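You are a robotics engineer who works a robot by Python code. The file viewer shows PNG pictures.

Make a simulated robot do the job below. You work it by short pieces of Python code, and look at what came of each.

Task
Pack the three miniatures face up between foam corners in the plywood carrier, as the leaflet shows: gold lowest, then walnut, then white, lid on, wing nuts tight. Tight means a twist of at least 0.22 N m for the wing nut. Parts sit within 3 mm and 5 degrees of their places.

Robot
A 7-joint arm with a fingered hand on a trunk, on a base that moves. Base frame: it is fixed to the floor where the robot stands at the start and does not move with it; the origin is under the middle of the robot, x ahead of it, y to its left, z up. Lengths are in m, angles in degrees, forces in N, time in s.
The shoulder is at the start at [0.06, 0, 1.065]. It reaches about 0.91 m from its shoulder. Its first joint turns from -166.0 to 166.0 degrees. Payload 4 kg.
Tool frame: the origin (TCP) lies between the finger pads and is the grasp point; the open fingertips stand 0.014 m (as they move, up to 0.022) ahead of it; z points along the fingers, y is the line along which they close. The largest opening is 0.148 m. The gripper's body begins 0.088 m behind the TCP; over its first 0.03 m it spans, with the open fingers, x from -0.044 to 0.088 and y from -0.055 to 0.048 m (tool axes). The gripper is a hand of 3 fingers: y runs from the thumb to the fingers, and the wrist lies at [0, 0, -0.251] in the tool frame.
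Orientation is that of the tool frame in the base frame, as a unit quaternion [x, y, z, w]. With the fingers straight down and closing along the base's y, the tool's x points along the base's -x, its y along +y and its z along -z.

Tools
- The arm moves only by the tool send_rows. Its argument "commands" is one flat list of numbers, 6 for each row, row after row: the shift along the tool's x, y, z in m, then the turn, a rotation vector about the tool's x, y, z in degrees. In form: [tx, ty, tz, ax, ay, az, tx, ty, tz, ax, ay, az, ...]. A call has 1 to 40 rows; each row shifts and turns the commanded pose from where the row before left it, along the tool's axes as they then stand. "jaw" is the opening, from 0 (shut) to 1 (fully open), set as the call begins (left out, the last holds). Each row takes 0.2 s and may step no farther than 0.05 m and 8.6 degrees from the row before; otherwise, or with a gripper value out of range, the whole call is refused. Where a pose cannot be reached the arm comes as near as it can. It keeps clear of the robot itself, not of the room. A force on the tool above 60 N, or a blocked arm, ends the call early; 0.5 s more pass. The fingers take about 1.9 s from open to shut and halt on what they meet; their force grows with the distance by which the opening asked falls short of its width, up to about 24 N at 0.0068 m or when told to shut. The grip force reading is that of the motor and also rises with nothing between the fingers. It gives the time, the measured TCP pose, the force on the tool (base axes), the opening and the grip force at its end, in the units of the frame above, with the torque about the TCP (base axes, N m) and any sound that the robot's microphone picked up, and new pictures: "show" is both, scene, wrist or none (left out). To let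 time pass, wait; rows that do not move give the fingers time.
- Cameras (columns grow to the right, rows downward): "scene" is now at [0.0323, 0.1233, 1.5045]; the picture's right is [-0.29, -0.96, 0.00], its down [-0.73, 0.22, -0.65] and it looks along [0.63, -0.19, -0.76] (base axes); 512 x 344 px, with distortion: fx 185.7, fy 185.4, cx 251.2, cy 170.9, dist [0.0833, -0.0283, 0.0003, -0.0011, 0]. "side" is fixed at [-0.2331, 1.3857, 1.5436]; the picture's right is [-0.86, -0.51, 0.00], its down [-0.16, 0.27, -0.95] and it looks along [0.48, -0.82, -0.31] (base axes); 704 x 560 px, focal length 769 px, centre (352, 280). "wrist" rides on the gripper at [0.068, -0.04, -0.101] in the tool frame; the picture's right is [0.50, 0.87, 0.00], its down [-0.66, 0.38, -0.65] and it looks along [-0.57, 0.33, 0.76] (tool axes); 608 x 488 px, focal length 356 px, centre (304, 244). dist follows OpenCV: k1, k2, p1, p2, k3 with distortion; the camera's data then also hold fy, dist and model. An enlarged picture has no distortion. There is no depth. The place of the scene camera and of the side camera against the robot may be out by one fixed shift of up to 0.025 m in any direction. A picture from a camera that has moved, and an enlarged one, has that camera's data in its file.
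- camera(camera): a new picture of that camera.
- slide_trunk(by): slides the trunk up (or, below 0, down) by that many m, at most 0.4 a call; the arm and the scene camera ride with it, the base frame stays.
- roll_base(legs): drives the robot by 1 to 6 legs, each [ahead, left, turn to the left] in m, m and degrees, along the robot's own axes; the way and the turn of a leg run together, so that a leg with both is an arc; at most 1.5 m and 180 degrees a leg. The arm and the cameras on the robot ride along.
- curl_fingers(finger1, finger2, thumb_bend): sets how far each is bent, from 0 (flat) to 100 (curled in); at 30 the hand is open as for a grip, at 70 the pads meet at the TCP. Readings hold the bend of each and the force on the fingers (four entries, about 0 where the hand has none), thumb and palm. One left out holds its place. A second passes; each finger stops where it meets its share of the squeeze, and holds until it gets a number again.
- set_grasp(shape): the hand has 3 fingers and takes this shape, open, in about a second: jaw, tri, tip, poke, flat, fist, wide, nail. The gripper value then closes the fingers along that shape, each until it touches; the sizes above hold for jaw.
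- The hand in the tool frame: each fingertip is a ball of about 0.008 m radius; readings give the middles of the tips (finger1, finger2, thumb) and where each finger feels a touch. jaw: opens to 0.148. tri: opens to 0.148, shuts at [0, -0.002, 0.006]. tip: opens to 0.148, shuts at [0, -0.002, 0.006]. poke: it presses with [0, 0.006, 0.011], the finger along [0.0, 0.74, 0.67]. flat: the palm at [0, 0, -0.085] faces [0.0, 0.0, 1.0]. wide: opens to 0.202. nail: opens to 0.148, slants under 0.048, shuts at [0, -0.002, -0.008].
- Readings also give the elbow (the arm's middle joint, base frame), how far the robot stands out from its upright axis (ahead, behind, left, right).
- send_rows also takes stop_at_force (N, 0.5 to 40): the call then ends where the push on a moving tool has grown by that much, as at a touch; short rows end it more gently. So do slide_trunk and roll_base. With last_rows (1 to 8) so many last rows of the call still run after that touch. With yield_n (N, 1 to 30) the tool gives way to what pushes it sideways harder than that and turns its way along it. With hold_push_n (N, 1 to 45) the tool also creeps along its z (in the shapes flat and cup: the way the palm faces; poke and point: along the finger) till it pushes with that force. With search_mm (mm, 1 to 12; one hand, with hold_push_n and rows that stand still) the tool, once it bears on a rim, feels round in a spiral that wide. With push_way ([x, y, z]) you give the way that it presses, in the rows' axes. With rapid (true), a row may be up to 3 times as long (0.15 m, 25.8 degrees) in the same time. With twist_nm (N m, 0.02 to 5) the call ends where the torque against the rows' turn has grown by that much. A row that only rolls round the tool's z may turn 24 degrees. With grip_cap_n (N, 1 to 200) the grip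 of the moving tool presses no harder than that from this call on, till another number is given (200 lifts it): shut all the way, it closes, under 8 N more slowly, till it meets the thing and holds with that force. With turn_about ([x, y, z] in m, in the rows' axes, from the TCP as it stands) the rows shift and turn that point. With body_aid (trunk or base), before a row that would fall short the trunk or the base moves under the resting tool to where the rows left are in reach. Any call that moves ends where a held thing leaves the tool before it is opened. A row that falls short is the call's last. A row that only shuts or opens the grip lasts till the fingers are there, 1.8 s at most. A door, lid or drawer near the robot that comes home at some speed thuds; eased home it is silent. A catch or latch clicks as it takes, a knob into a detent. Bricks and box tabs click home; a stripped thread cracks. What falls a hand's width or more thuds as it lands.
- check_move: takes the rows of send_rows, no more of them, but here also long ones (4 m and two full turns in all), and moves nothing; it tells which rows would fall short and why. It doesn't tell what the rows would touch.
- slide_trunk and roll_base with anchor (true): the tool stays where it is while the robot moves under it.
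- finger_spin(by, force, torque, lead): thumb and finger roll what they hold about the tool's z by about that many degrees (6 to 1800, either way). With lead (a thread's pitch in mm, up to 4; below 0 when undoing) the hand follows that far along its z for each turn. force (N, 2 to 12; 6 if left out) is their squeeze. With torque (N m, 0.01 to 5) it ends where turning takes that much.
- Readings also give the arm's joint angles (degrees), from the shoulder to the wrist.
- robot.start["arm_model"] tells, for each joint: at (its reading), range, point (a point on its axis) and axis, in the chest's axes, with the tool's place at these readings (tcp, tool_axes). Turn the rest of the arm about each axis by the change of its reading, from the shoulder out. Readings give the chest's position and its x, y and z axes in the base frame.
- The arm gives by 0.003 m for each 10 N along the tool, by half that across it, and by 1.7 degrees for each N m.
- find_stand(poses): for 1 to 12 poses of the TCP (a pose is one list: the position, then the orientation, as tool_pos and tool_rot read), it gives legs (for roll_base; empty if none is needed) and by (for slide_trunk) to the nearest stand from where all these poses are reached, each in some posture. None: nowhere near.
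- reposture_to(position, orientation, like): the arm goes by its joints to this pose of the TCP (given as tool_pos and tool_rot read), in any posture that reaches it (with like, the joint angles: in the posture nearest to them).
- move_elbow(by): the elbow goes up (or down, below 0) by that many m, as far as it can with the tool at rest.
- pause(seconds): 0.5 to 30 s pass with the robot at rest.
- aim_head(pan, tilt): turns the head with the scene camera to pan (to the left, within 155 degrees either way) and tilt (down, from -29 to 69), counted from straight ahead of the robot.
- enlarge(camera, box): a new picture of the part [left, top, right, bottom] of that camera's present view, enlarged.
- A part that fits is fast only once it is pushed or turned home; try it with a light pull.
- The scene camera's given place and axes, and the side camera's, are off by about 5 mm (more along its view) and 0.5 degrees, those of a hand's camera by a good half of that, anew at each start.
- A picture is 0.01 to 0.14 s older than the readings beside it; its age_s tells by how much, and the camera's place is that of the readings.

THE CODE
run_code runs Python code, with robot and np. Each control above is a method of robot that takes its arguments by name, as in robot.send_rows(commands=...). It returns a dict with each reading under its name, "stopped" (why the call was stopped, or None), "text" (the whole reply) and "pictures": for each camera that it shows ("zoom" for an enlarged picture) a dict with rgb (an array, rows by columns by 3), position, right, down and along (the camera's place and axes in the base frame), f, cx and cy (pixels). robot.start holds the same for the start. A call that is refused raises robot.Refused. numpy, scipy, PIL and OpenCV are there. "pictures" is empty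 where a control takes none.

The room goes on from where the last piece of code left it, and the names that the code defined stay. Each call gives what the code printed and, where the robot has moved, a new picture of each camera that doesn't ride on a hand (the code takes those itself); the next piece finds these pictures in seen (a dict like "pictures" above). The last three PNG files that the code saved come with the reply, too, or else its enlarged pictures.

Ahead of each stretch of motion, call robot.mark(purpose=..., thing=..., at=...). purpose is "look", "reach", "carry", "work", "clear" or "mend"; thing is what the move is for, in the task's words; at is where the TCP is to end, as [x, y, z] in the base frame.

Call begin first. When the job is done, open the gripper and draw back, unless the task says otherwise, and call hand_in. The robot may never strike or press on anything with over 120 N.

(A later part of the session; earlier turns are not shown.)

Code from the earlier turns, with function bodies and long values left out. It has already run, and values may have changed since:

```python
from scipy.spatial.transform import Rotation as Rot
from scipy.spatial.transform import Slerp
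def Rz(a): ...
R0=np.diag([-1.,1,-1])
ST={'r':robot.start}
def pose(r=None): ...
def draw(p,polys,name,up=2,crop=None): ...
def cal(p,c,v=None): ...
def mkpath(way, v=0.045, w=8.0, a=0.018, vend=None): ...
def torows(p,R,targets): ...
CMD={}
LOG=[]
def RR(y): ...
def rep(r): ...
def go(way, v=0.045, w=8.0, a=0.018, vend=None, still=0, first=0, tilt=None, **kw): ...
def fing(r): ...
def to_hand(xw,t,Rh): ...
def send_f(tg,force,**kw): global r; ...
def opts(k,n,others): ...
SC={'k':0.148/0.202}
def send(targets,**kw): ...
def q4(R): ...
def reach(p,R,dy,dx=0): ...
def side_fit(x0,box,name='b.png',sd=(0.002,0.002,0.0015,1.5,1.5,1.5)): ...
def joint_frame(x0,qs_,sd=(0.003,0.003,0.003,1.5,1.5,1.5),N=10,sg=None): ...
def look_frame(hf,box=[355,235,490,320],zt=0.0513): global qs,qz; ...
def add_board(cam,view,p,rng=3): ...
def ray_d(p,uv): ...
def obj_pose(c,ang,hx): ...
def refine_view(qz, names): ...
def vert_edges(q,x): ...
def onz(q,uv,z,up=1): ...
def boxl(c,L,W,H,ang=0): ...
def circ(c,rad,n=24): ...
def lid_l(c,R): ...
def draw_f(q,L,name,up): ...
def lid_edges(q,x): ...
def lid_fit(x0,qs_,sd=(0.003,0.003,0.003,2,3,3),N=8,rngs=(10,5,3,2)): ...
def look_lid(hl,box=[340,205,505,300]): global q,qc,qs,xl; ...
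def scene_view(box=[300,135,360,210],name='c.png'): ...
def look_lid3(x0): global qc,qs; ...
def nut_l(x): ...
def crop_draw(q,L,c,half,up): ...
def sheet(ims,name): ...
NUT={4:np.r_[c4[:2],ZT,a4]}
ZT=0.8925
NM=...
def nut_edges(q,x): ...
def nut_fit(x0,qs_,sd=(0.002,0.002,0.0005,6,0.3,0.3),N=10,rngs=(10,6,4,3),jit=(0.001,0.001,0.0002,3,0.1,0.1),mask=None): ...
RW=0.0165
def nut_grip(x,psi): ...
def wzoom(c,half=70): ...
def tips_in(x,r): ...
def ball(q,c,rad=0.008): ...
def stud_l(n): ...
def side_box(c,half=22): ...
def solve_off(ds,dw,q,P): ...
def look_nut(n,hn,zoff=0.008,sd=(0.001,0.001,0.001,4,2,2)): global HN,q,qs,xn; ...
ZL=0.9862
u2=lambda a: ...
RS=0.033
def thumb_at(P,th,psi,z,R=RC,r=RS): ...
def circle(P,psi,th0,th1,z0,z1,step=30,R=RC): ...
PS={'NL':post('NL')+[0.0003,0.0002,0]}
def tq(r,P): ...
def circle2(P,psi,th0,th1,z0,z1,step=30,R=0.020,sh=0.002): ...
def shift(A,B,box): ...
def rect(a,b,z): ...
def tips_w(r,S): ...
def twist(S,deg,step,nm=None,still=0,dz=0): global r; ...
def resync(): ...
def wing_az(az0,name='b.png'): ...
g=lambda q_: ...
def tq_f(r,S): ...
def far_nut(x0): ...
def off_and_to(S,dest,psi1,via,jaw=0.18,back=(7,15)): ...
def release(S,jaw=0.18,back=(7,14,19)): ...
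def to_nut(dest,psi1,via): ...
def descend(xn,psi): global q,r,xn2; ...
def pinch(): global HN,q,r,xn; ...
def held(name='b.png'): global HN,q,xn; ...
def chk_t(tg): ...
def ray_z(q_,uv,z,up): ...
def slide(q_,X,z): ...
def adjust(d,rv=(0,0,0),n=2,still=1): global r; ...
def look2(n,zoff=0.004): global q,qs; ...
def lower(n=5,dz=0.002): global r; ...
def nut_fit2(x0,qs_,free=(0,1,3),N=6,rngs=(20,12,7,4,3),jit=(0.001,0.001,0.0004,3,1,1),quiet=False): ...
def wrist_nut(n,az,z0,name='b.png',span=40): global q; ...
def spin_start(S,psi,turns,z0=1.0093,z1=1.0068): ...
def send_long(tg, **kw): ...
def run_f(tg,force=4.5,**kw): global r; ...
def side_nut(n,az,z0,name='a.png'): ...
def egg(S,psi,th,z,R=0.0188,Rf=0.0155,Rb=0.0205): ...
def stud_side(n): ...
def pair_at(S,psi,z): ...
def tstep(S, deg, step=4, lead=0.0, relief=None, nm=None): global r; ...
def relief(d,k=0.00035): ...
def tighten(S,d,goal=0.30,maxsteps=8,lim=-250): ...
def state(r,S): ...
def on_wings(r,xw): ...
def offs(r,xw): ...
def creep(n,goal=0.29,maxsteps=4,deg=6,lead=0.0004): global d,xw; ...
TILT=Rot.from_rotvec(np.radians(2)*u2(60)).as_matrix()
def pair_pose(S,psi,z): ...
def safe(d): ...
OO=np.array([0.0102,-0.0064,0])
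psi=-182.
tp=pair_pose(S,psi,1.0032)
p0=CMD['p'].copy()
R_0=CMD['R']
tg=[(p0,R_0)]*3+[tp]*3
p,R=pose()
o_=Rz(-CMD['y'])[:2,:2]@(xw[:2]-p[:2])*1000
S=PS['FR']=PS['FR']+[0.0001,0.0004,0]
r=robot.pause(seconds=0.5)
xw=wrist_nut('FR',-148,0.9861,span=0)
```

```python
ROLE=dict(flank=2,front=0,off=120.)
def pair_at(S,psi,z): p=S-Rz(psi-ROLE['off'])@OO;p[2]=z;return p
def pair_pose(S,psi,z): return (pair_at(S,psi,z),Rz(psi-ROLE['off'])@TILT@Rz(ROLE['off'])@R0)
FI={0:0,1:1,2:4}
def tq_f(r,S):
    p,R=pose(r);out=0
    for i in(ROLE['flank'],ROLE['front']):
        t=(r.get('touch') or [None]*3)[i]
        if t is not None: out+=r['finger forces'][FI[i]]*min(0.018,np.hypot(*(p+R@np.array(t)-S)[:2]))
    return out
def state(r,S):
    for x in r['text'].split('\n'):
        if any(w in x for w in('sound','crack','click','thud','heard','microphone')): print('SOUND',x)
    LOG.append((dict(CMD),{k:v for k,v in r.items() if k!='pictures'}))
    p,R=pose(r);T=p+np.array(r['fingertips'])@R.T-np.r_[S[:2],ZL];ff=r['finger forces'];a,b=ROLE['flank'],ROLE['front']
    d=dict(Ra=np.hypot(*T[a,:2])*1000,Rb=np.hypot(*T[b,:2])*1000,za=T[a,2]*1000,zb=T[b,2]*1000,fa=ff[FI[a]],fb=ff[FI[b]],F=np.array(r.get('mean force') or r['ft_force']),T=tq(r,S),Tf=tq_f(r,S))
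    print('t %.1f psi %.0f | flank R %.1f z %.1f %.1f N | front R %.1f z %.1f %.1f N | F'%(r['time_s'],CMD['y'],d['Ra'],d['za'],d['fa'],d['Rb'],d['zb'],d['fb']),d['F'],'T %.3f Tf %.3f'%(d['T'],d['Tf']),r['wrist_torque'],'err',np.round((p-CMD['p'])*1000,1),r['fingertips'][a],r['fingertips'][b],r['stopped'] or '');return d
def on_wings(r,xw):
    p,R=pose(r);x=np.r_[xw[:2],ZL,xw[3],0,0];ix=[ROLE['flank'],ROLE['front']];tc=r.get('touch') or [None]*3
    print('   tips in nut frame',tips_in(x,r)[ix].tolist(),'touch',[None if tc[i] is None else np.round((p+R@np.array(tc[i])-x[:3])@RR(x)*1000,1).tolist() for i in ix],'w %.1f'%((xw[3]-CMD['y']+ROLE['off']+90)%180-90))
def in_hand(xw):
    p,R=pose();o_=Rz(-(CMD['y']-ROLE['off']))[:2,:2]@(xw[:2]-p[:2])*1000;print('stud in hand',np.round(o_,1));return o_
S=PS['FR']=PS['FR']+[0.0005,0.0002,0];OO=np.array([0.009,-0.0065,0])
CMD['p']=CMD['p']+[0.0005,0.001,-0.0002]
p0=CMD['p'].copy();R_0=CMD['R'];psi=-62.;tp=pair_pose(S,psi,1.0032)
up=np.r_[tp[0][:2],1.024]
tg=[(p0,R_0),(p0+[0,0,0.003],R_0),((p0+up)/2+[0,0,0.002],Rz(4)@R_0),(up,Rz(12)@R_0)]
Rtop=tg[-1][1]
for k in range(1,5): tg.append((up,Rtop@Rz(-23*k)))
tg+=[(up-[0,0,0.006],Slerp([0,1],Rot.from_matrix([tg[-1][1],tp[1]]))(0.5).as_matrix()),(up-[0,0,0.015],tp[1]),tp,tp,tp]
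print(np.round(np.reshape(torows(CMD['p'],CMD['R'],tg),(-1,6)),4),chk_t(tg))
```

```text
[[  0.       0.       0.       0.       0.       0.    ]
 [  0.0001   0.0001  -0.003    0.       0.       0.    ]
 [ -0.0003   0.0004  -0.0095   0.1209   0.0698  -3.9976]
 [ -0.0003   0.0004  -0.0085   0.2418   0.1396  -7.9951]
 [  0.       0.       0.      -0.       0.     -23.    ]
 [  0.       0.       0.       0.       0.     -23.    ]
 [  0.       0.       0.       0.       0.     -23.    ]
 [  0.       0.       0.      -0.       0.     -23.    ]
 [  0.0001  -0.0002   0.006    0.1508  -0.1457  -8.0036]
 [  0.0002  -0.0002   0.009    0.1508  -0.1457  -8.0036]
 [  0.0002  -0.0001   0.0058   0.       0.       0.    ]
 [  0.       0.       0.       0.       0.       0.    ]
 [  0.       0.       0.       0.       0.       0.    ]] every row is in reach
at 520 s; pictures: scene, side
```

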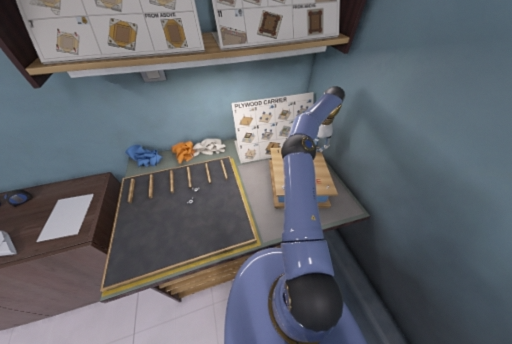

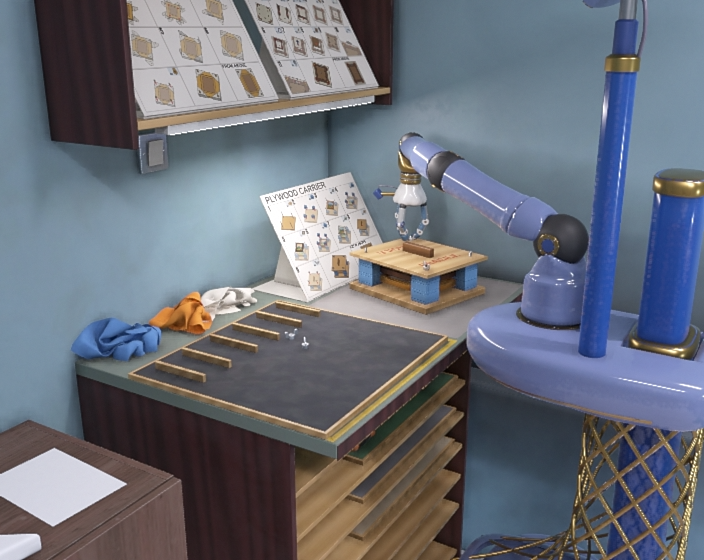

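```python
names=['send','line','go','go_obj','chk_t','torows','resync','rep','fing','pose','pair_pose','tstep','twist','on_wings','in_hand','tips_w','state','wrist_nut','side_nut','tq','tq_f','release','to_nut','descend','nut_grip','run_f','egg','lower','look2','adjust','solve_off','ray_z','nut_fit2','safe','relief','tighten','creep','offs']
print(NM,RS,RW,SC)
xw=wrist_nut('FR',-147.5,0.9861,span=0)
in_hand(xw)
```

```text
{'rh': 0.0075, 'hh': 0.0083, 'ri': 0.0033, 't': 0.0015, 'wing': [(0.0073, 0.0016), (0.018, 0.0066), (0.018, 0.0158), (0.0163, 0.0183), (0.0118, 0.0183), (0.0063, 0.0083)]} 0.033 0.0165 {'k': 0.7326732673267325}
wrist nut 32 off [ 0.54 -0.23] az -147.7
stud in hand [-1.2 10.7]
at 520 s; pictures: b.png
```

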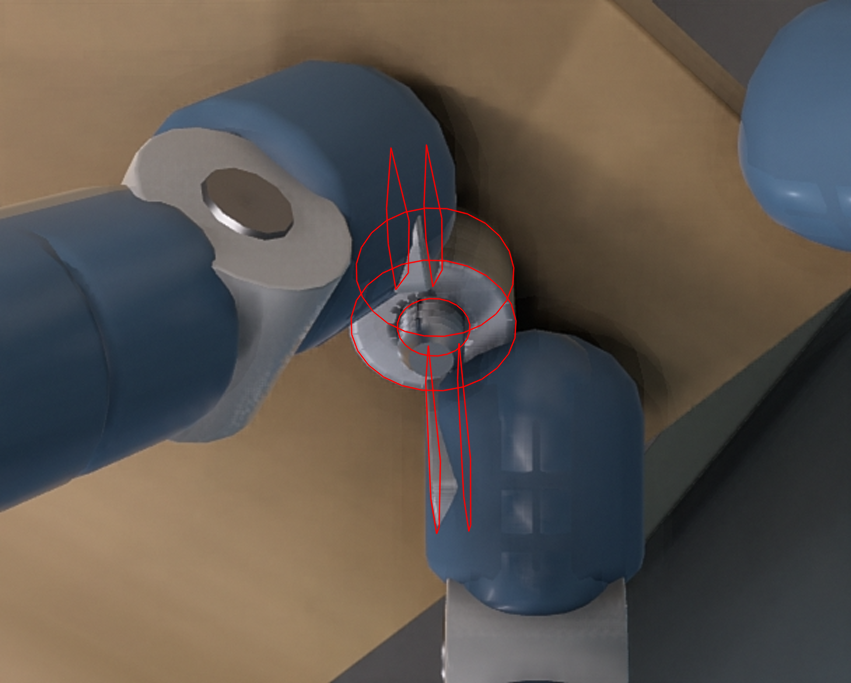

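```python
psi=-62;tp=pair_pose(S,psi,1.0032)
print(chk_t(tg))
robot.mark(purpose='mend',thing='wing nut',at=[float(v) for v in tp[0]])
r=send(tg,jaw=0.27,grip_cap_n=20);CMD['y']=psi
d=state(r,S);rep(r);fing(r)
xw=wrist_nut('FR',-147.5,0.9861,span=0);in_hand(xw);on_wings(r,xw)
```

```text
every row is in reach
t 523.0 psi -62 | flank R 24.6 z 10.1 0.1 N | front R 23.2 z 10.3 0.0 N | F [-0.03  0.1  -0.26] T -0.002 Tf 0.000 [0.0, 0.03, -0.01] err [ 0.9 -0.  -1. ] [0.0, -0.0276, 0.0055] [0.0238, 0.0137, 0.0052] 
t 523.0 stop None p [ 0.7047 -0.5096  1.0022] err [ 0.9 -0.  -1. ] rot [-0.04  0.09 -0.11] F [-0.6, 1.2, 0.0] T [0.0, 0.03, -0.01] gap 0.0404 ff [0.0, 0.0, 0.0, 0.0, 0.1, 0.0]
bend [59.0, 59.0, 59.0] r [0.0275, 0.0283, 0.0276] [[0.0238, 0.0137, 0.0052], [-0.0241, 0.0148, 0.0063], [0.0, -0.0276, 0.0055]] ff [0.0, 0.0, 0.0, 0.0, 0.1, 0.0] None
wrist nut 54 off [2.08 0.45] az -147.3
stud in hand [ 7.8 -7. ]
   tips in nut frame [[25.0, 8.1, 10.1], [-18.2, -12.2, 10.3]] touch [None, None] w 34.7
at 523 s; pictures: scene, side, b.png
```

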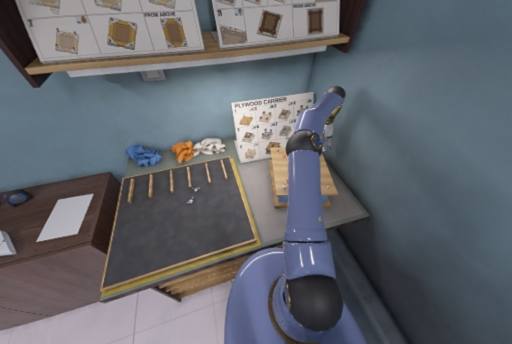

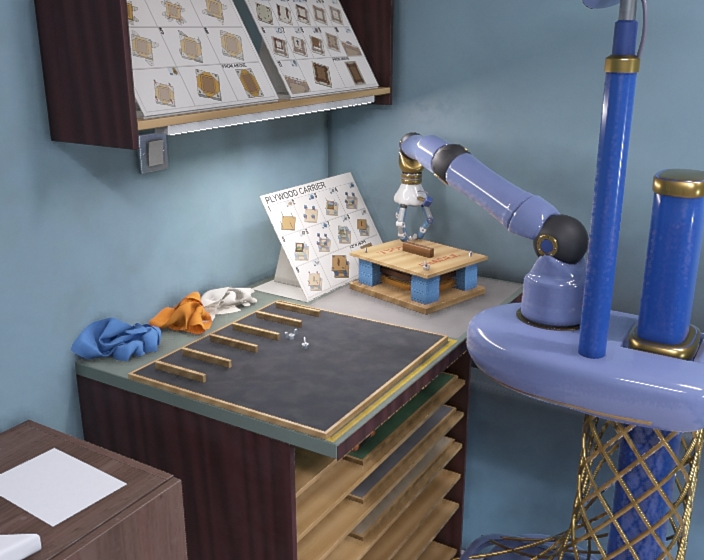

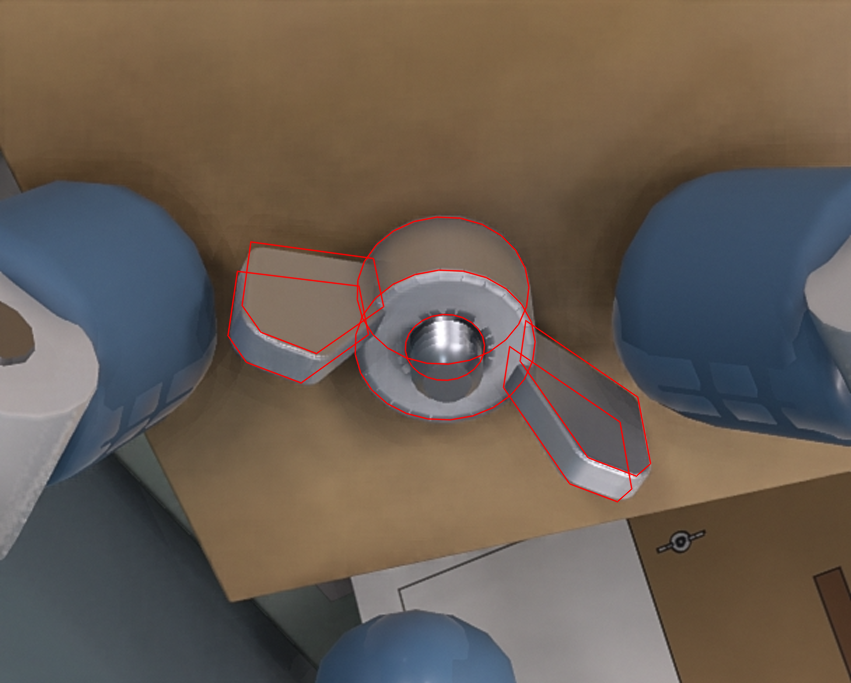

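```python
S=np.r_[xw[:2]-(pose()[0]-CMD['p'])[:2],0.9998];PS['FR']=np.r_[xw[:2],0.9998]
tp=pair_pose(S,-62,1.0034)
robot.mark(purpose='work',thing='wing nut',at=[float(v) for v in tp[0]])
r=send([tp]);CMD['y']=-62
r=robot.curl_fingers(finger1=63.7,thumb_bend=67.3);ST['r']=r
d=state(r,S);fing(r)
xw=wrist_nut('FR',-147.5,0.9861,span=0);in_hand(xw);on_wings(r,xw)
```

```text
t 524.8 psi -62 | flank R 13.6 z 9.8 2.7 N | front R 17.4 z 10.4 3.1 N | F [-0.64  0.3   0.36] T 0.060 Tf 0.066 [-0.02, 0.02, 0.06] err [-0.3 -0.5 -0.8] [-0.0001, -0.0125, 0.0064] [0.0183, 0.0114, 0.0056] 
bend [63.0, 59.0, 67.0] r [0.0216, 0.0283, 0.0125] [[0.0183, 0.0114, 0.0056], [-0.0241, 0.0148, 0.0063], [-0.0001, -0.0125, 0.0064]] ff [3.1, 0.1, 0.0, 0.2, 2.7, 0.1] [[0.013, 0.0105, 0.0061], None, [0.0053, -0.0093, 0.0054]]
wrist nut 43 off [-0.91 -0.16] az -146.9
stud in hand [ 8.7 -6.8]
   tips in nut frame [[9.2, 9.8, 9.8], [-16.3, -6.4, 10.4]] touch [[5.5, 4.7, 10.7], [-14.9, -1.2, 10.1]] w 35.1
at 525 s; pictures: scene, side, b.png
```

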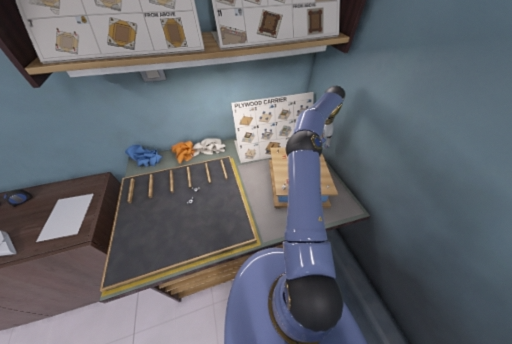

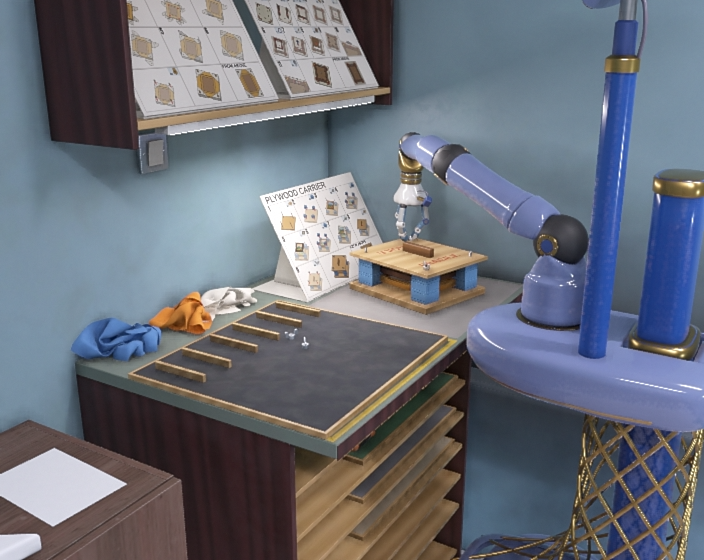

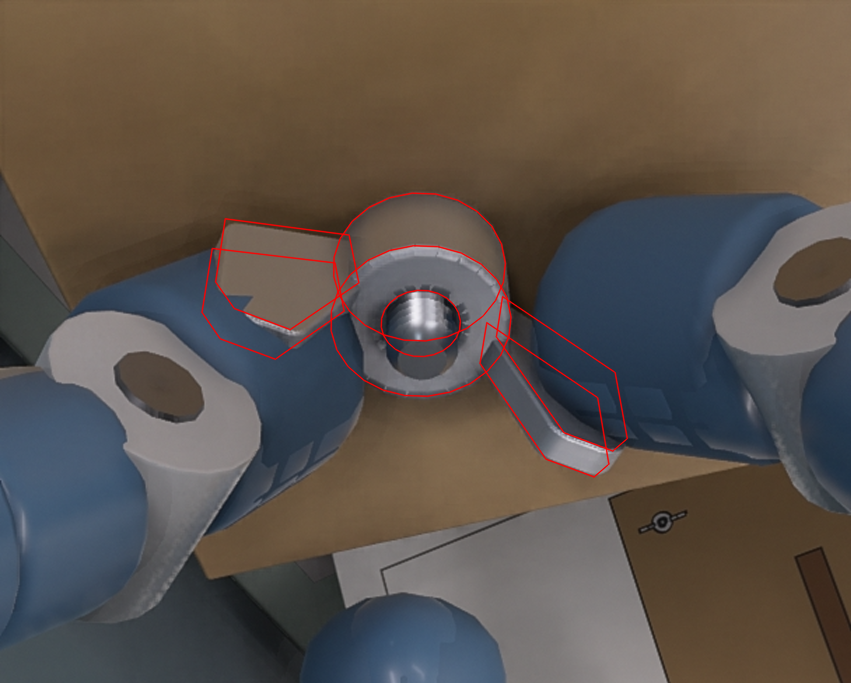

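```python
d=tstep(S,9,3);fing(r)
xw=wrist_nut('FR',-147.5,0.9861,span=0);in_hand(xw);on_wings(r,xw)
```

```text
t 526.3 psi -71 | flank R 12.0 z 10.7 9.5 N | front R 18.3 z 10.1 8.9 N | F [-0.5  -1.27  2.83] T 0.251 Tf 0.284 [0.04, 0.12, 0.27] err [1.5 0.8 0. ] [-0.0001, -0.0125, 0.0064] [0.0196, 0.0094, 0.0067] 
bend [62.0, 59.0, 68.0] r [0.0217, 0.0283, 0.0125] [[0.0196, 0.0094, 0.0067], [-0.0241, 0.0148, 0.0063], [-0.0001, -0.0125, 0.0064]] ff [8.9, 0.0, 0.1, 0.0, 9.5, 0.0] [[0.0162, 0.0113, 0.0069], None, [0.0044, -0.0179, 0.0001]]
wrist nut 42 off [-0.02  0.25] az -146.4
stud in hand [ 9.5 -5.8]
   tips in nut frame [[9.5, 8.0, 10.7], [-16.6, -5.7, 10.1]] touch [[13.6, 2.2, 16.8], [-17.6, -1.9, 10.0]] w 44.6
at 526 s; pictures: scene, side, b.png
```

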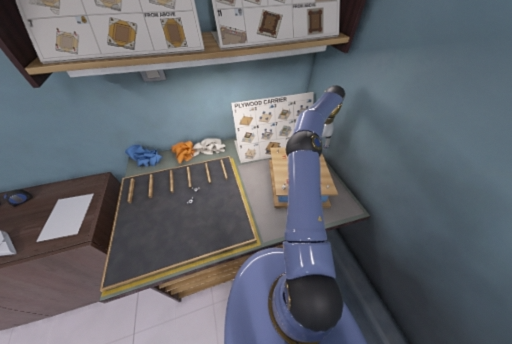

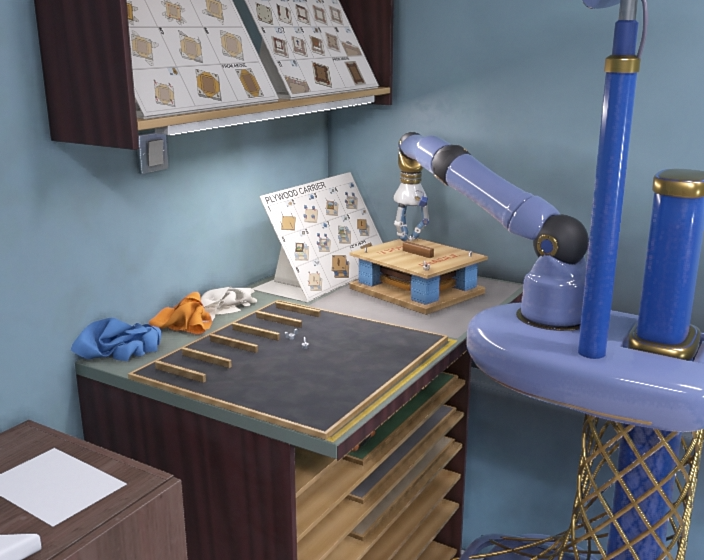

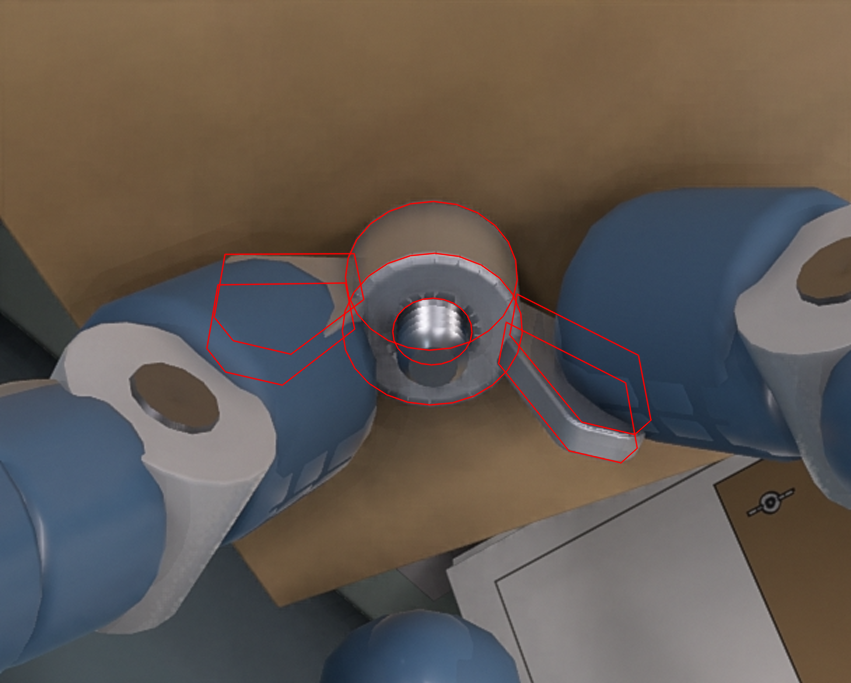

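```python
d=tstep(S,4,2);fing(r)
xw=wrist_nut('FR',-147.5,0.9861,span=0);in_hand(xw);on_wings(r,xw)
```

```text
t 527.6 psi -75 | flank R 14.4 z 11.4 15.2 N | front R 17.8 z 11.3 9.8 N | F [ 1.47 -4.18  2.63] T 0.388 Tf 0.412 [0.04, 0.13, 0.41] err [ 0.3 -1.4  1.5] [0.0005, -0.0134, 0.0071] [0.0217, 0.0102, 0.007] 
bend [61.0, 59.0, 68.0] r [0.024, 0.0283, 0.0134] [[0.0217, 0.0102, 0.007], [-0.0241, 0.0148, 0.0063], [0.0005, -0.0134, 0.0071]] ff [9.8, 0.1, 0.1, 0.0, 15.2, 0.0] [[0.0181, 0.0112, 0.0072], None, [0.0053, -0.0193, -0.0009]]
wrist nut 42 off [-0.51 -0.75] az -146.8
stud in hand [ 9.1 -7.1]
   tips in nut frame [[11.8, 7.1, 11.4], [-17.2, -5.8, 11.3]] touch [[16.0, 0.5, 19.1], [-17.0, -2.0, 11.2]] w 48.2
at 528 s; pictures: scene, side, b.png
```

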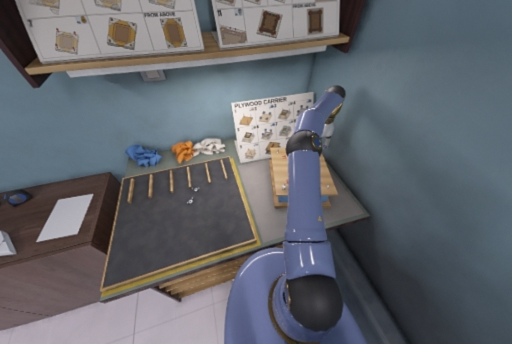

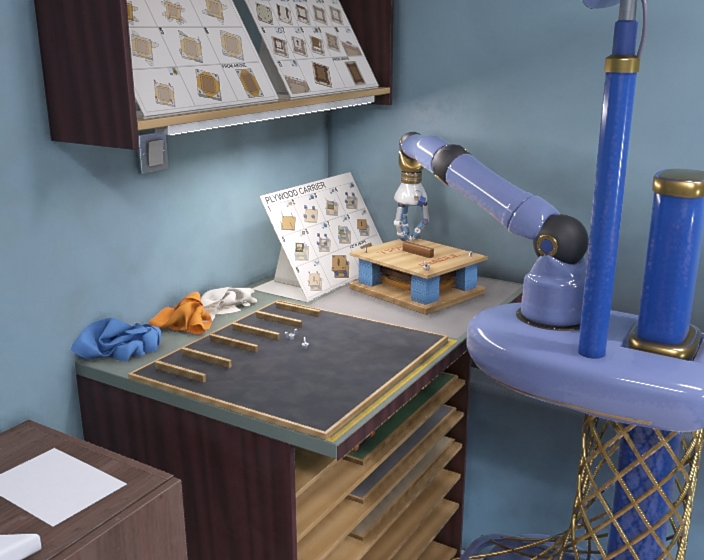

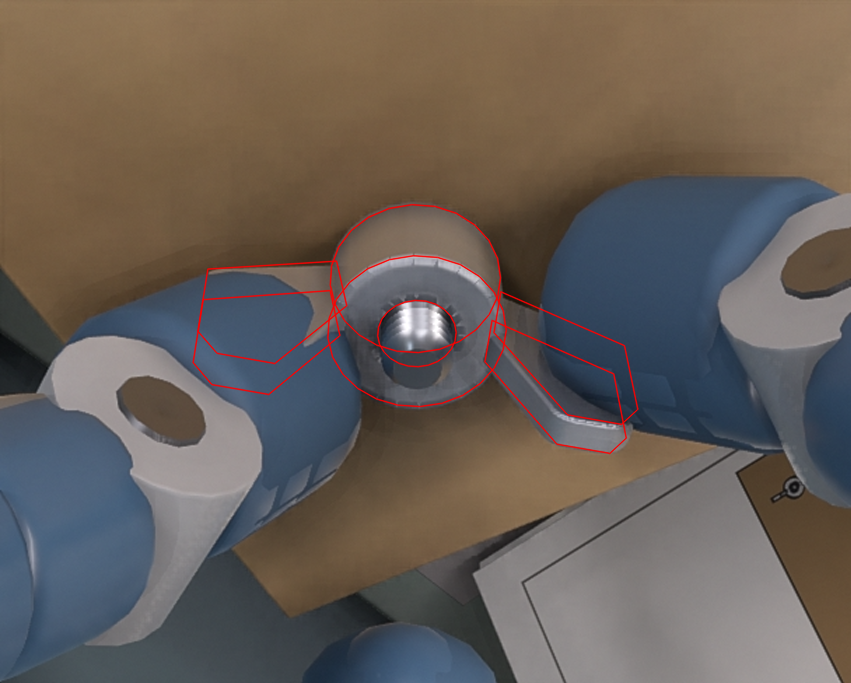

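```python
print(ST['r']['text'])
qs=cal(robot.enlarge(camera='side',box=[250,160,505,364])['pictures']['zoom'],'side','side0');draw(qs,[],'a.png',1.5)
q=cal(robot.enlarge(camera='side',box=side_box(np.r_[NUT[2][:2],0.9],22))['pictures']['zoom'],'side','side0');draw(q,nut_l(NUT[2])+nut_l(NUT[1]),'b.png',1.3)
```

```text
time_s: 527.6
tool_pos: [0.7035, -0.5123, 1.0049]
tool_rot: [0.607, 0.795, -0.001, 0.015]
ft_force: [0.9, -4.2, 3.0]
mean force: [1.47, -4.18, 2.63]
wrist_torque: [0.04, 0.13, 0.41]
finger_gap: 0.0164
gripper_force: 12.2
shape: fingers
bend: [61.0, 59.0, 68.0]
finger forces: [9.8, 0.1, 0.1, 0.0, 15.2, 0.0]
fingertips: [[0.0217, 0.0102, 0.007], [-0.0241, 0.0148, 0.0063], [0.0005, -0.0134, 0.0071]]
touch: [[0.0181, 0.0112, 0.0072], -, [0.0053, -0.0193, -0.0009]]
joint angles: [14.6, 66.2, -57.1, 45.4, 50.5, 84.1, -67.1]
elbow: [0.4748, -0.2724, 1.2556]
joints allow a turn about the tool's z of: [240.0, -110.0]
trunk travel left (down, up): [-0.574, 0.016]
robot x, y, heading: [0.1191, -0.1609, -0.5]
stands out: [0.642, 0.352, 0.318, 0.405]
chest position: [0.1178, -0.1563, 1.1374]
chest axes: [[1.0, -0.0065, -0.0001], [0.0065, 1.0, 0.0004], [0.0001, -0.0004, 1.0]]
head pan, tilt: [-16.7, 49.2]
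at 528 s; pictures: a.png, b.png
```

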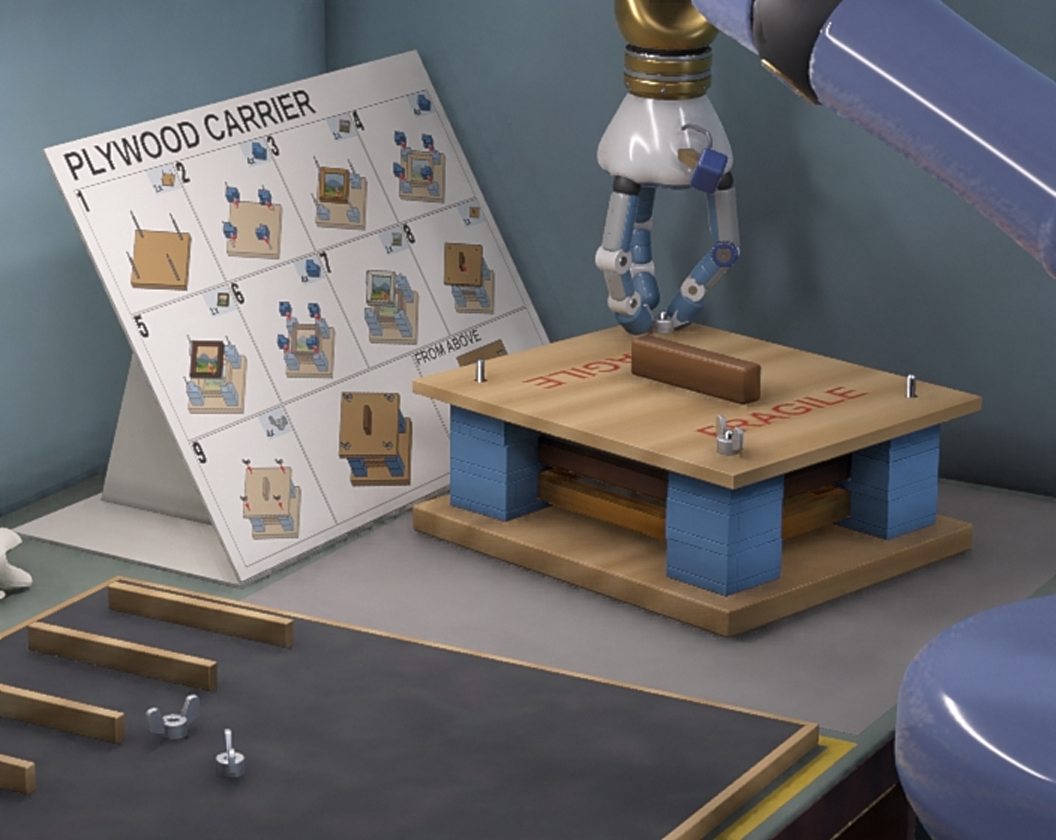

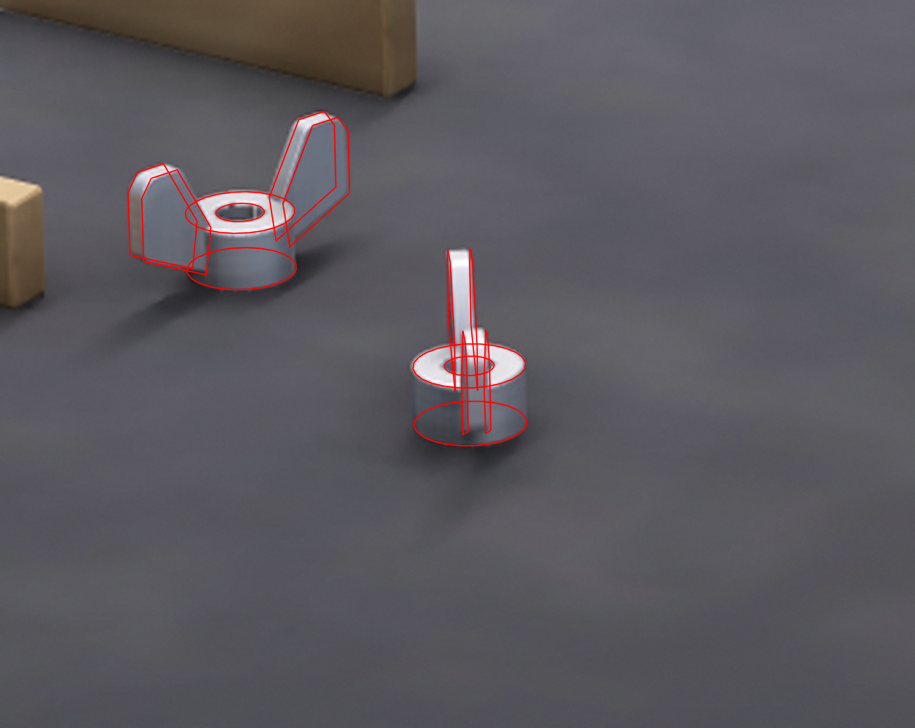

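```python
def leave_to(S,dest,psi1,via,back=(5,10,13),jaw=0.18,dry=False):
    y0=CMD['y'];p0=CMD['p'].copy();S0=np.r_[S[:2],0];R_0=CMD['R'].copy()
    pre=[(S0+Rz(b)@(p0-S0)+[0,0,dz],Rz(b)@R_0) for b,dz in zip(back,(0.0,0.0005,0.002))]
    pa,ya=pre[-1][0],y0+back[-1]
    way=[(*pa,ya),(pa[0],pa[1],1.047,ya,0.016)]+[(*v,ya+(psi1-ya)*k,b) for v,k,b in via]+[(dest[0],dest[1],dest[2]+0.03,psi1,0.04),(*dest,psi1)]
    tg=mkpath(way);n=len(tg);t0=Rot.from_matrix(Rz(-ya)@pre[-1][1]@R0).as_rotvec();k=np.clip((np.arange(1,n+1)/n-0.15)/0.4,0,1)
    tg=[(q_,Rz(y)@Rot.from_rotvec(t0*(1-kk)).as_matrix()@R0) for (q_,y),kk in zip(tg,k)];tg+=[tg[-1]]
    t=chk_t(pre+tg);print(len(pre+tg),t)
    if dry or not t.startswith('every row'): return
    robot.mark(purpose='clear',thing='wing nut',at=[float(v) for v in tg[1][0]])
    r=send(pre+tg[:0],jaw=jaw,grip_cap_n=10);rep(r);fing(r)
    if r['stopped']: return r
    robot.mark(purpose='reach',thing='wing nut',at=[float(v) for v in dest-[0,0,0.03]])
    r=send(tg);CMD['y']=psi1;rep(r);fing(r);return r
psi=-82
dest=nut_grip(NUT[2],psi)+[0,0,0.03];print(dest)
leave_to(S,dest,psi,[((0.675,-0.2,1.047),0.7,0.1)],dry=True)
```

```text
[0.6563 0.0952 0.9405]
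23 every row is in reach
at 528 s; pictures: scene, side
```

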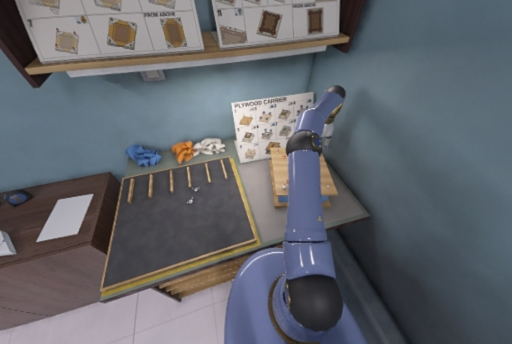

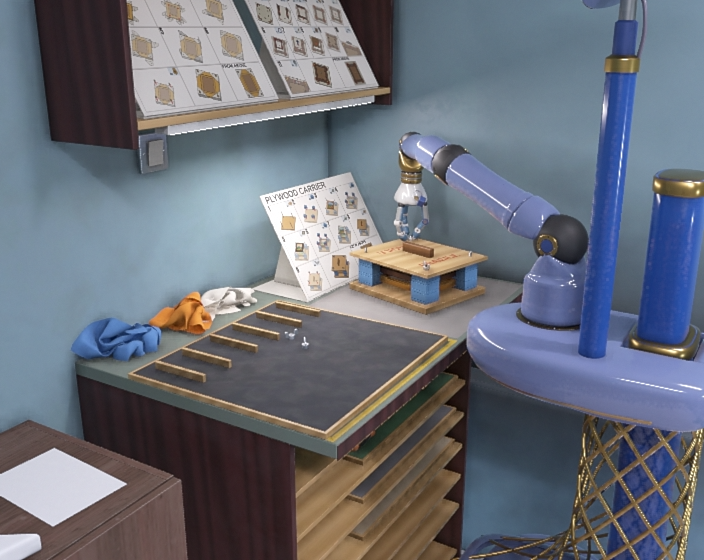

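```python
r=leave_to(S,dest,psi,[((0.675,-0.2,1.047),0.7,0.1)])
q=cal(wzoom(np.r_[NUT[2][:2],0.9],80),'wrist')
sc,xn=nut_fit2(np.r_[NUT[2][:2],ZT,NUT[2][3]],[q],N=6);print(sc,np.round(xn*[1000,1000,1000,1,1,1],1));draw(q,nut_l(xn),'b.png',1.4)
qs=cal(robot.enlarge(camera='side',box=side_box(PS['FR']+[0,0,-0.004],16))['pictures']['zoom'],'side','side0');draw(qs,[],'a.png',1.3)
```

```text
23 every row is in reach
t 528.7 stop None p [ 0.706  -0.5099  1.0049] err [ 1.  -0.8 -0.5] rot [ 0.06  0.03 -0.01] F [-0.1, 0.1, -0.5] T [0.01, 0.0, -0.02] gap 0.0244 ff [0.0, 0.1, 0.0, 0.2, 0.0, 0.0]
bend [60.0, 59.0, 66.0] r [0.0246, 0.0283, 0.0177] [[0.0222, 0.0107, 0.0075], [-0.0241, 0.0148, 0.0063], [0.0001, -0.0177, 0.0074]] ff [0.0, 0.1, 0.0, 0.2, 0.0, 0.0] None
t 532.9 stop None p [0.6596 0.0972 0.9389] err [ 3.3  2.  -1.6] rot [ 0.09 -0.08 -0.3 ] F [-0.6, -0.4, -0.2] T [0.03, 0.02, -0.02] gap 0.0279 ff [0.0, 0.0, 0.1, 0.1, 0.1, 0.1]
bend [63.0, 63.0, 62.0] r [0.0224, 0.0225, 0.0228] [[0.02, 0.01, 0.0059], [-0.0191, 0.0118, 0.0058], [0.0006, -0.0228, 0.006]] ff [0.0, 0.0, 0.1, 0.1, 0.1, 0.1] None
72.15443523474484 [646.5 108.1 892.5 128.1   0.    0. ]
at 533 s; pictures: scene, side, b.png, a.png
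```

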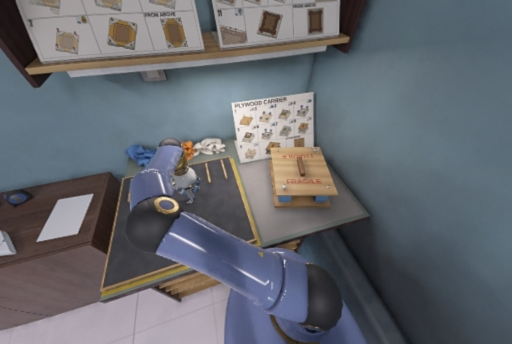

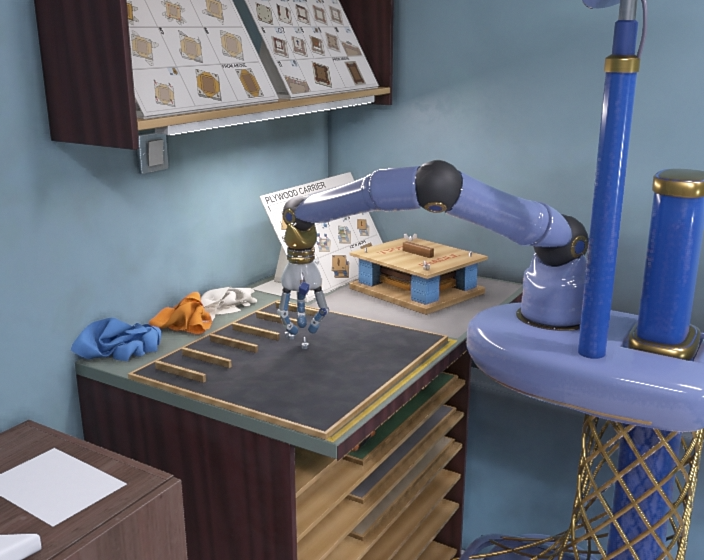

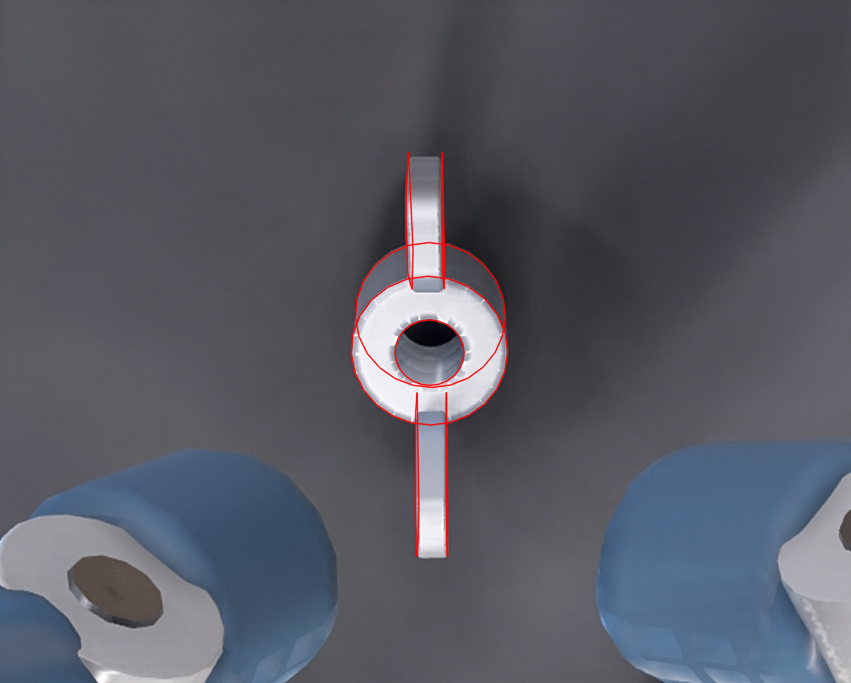

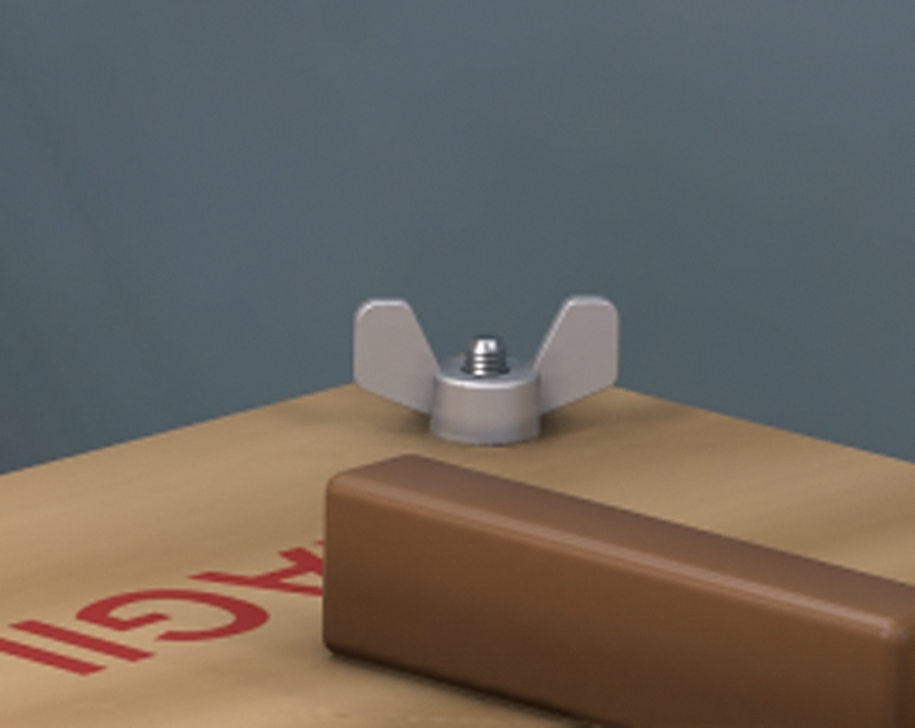

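```python
resync();print(CMD['y'])
g_=nut_grip(np.r_[xn[:2],ZT+0.0004],psi)
robot.mark(purpose='reach',thing='wing nut',at=[float(v) for v in g_])
r=go([(*g_,psi)],a=0.008,still=2)
q=cal(wzoom(xn[:3]+[0,0,0.008],80),'wrist');sc,xn2=nut_fit2(xn[:4],[q],N=6);draw(q,nut_l(xn2),'b.png',1.4)
p,R=pose();print(sc,'in hand',np.round(to_hand(xn2,p,R@R0)*[1000,1000,1000,1,1,1],1));print(tips_in(xn2,r))
qc=cal(robot.enlarge(camera='scene',box=[262,138,346,200])['pictures']['zoom'],'scene');draw(qc,[],'a.png',2)
qs=cal(robot.enlarge(camera='side',box=[345,215,495,300])['pictures']['zoom'],'side','side0');draw(qs,[],'c.png',2)
```

```text
-82.2963334574093
t 534.2 stop None p [0.6563 0.0934 0.9139] err [-0.4 -1.7  3. ] rot [0.08 0.09 0.03] F [-0.1, 0.2, -0.2] T [0.0, 0.0, -0.01] gap 0.0279 ff [0.0, 0.0, 0.0, 0.0, 0.0, 0.1]
58.16948262099862 in hand [ -14.7   -6.8  -21.4 -149.8    0.1   -0.1]
[[ -3.9 -17.2  15.5]
 [-38.6   1.   15.6]
 [ -4.2  20.9  15.4]]
at 534 s; pictures: scene, side, b.png, a.png, c.png
```

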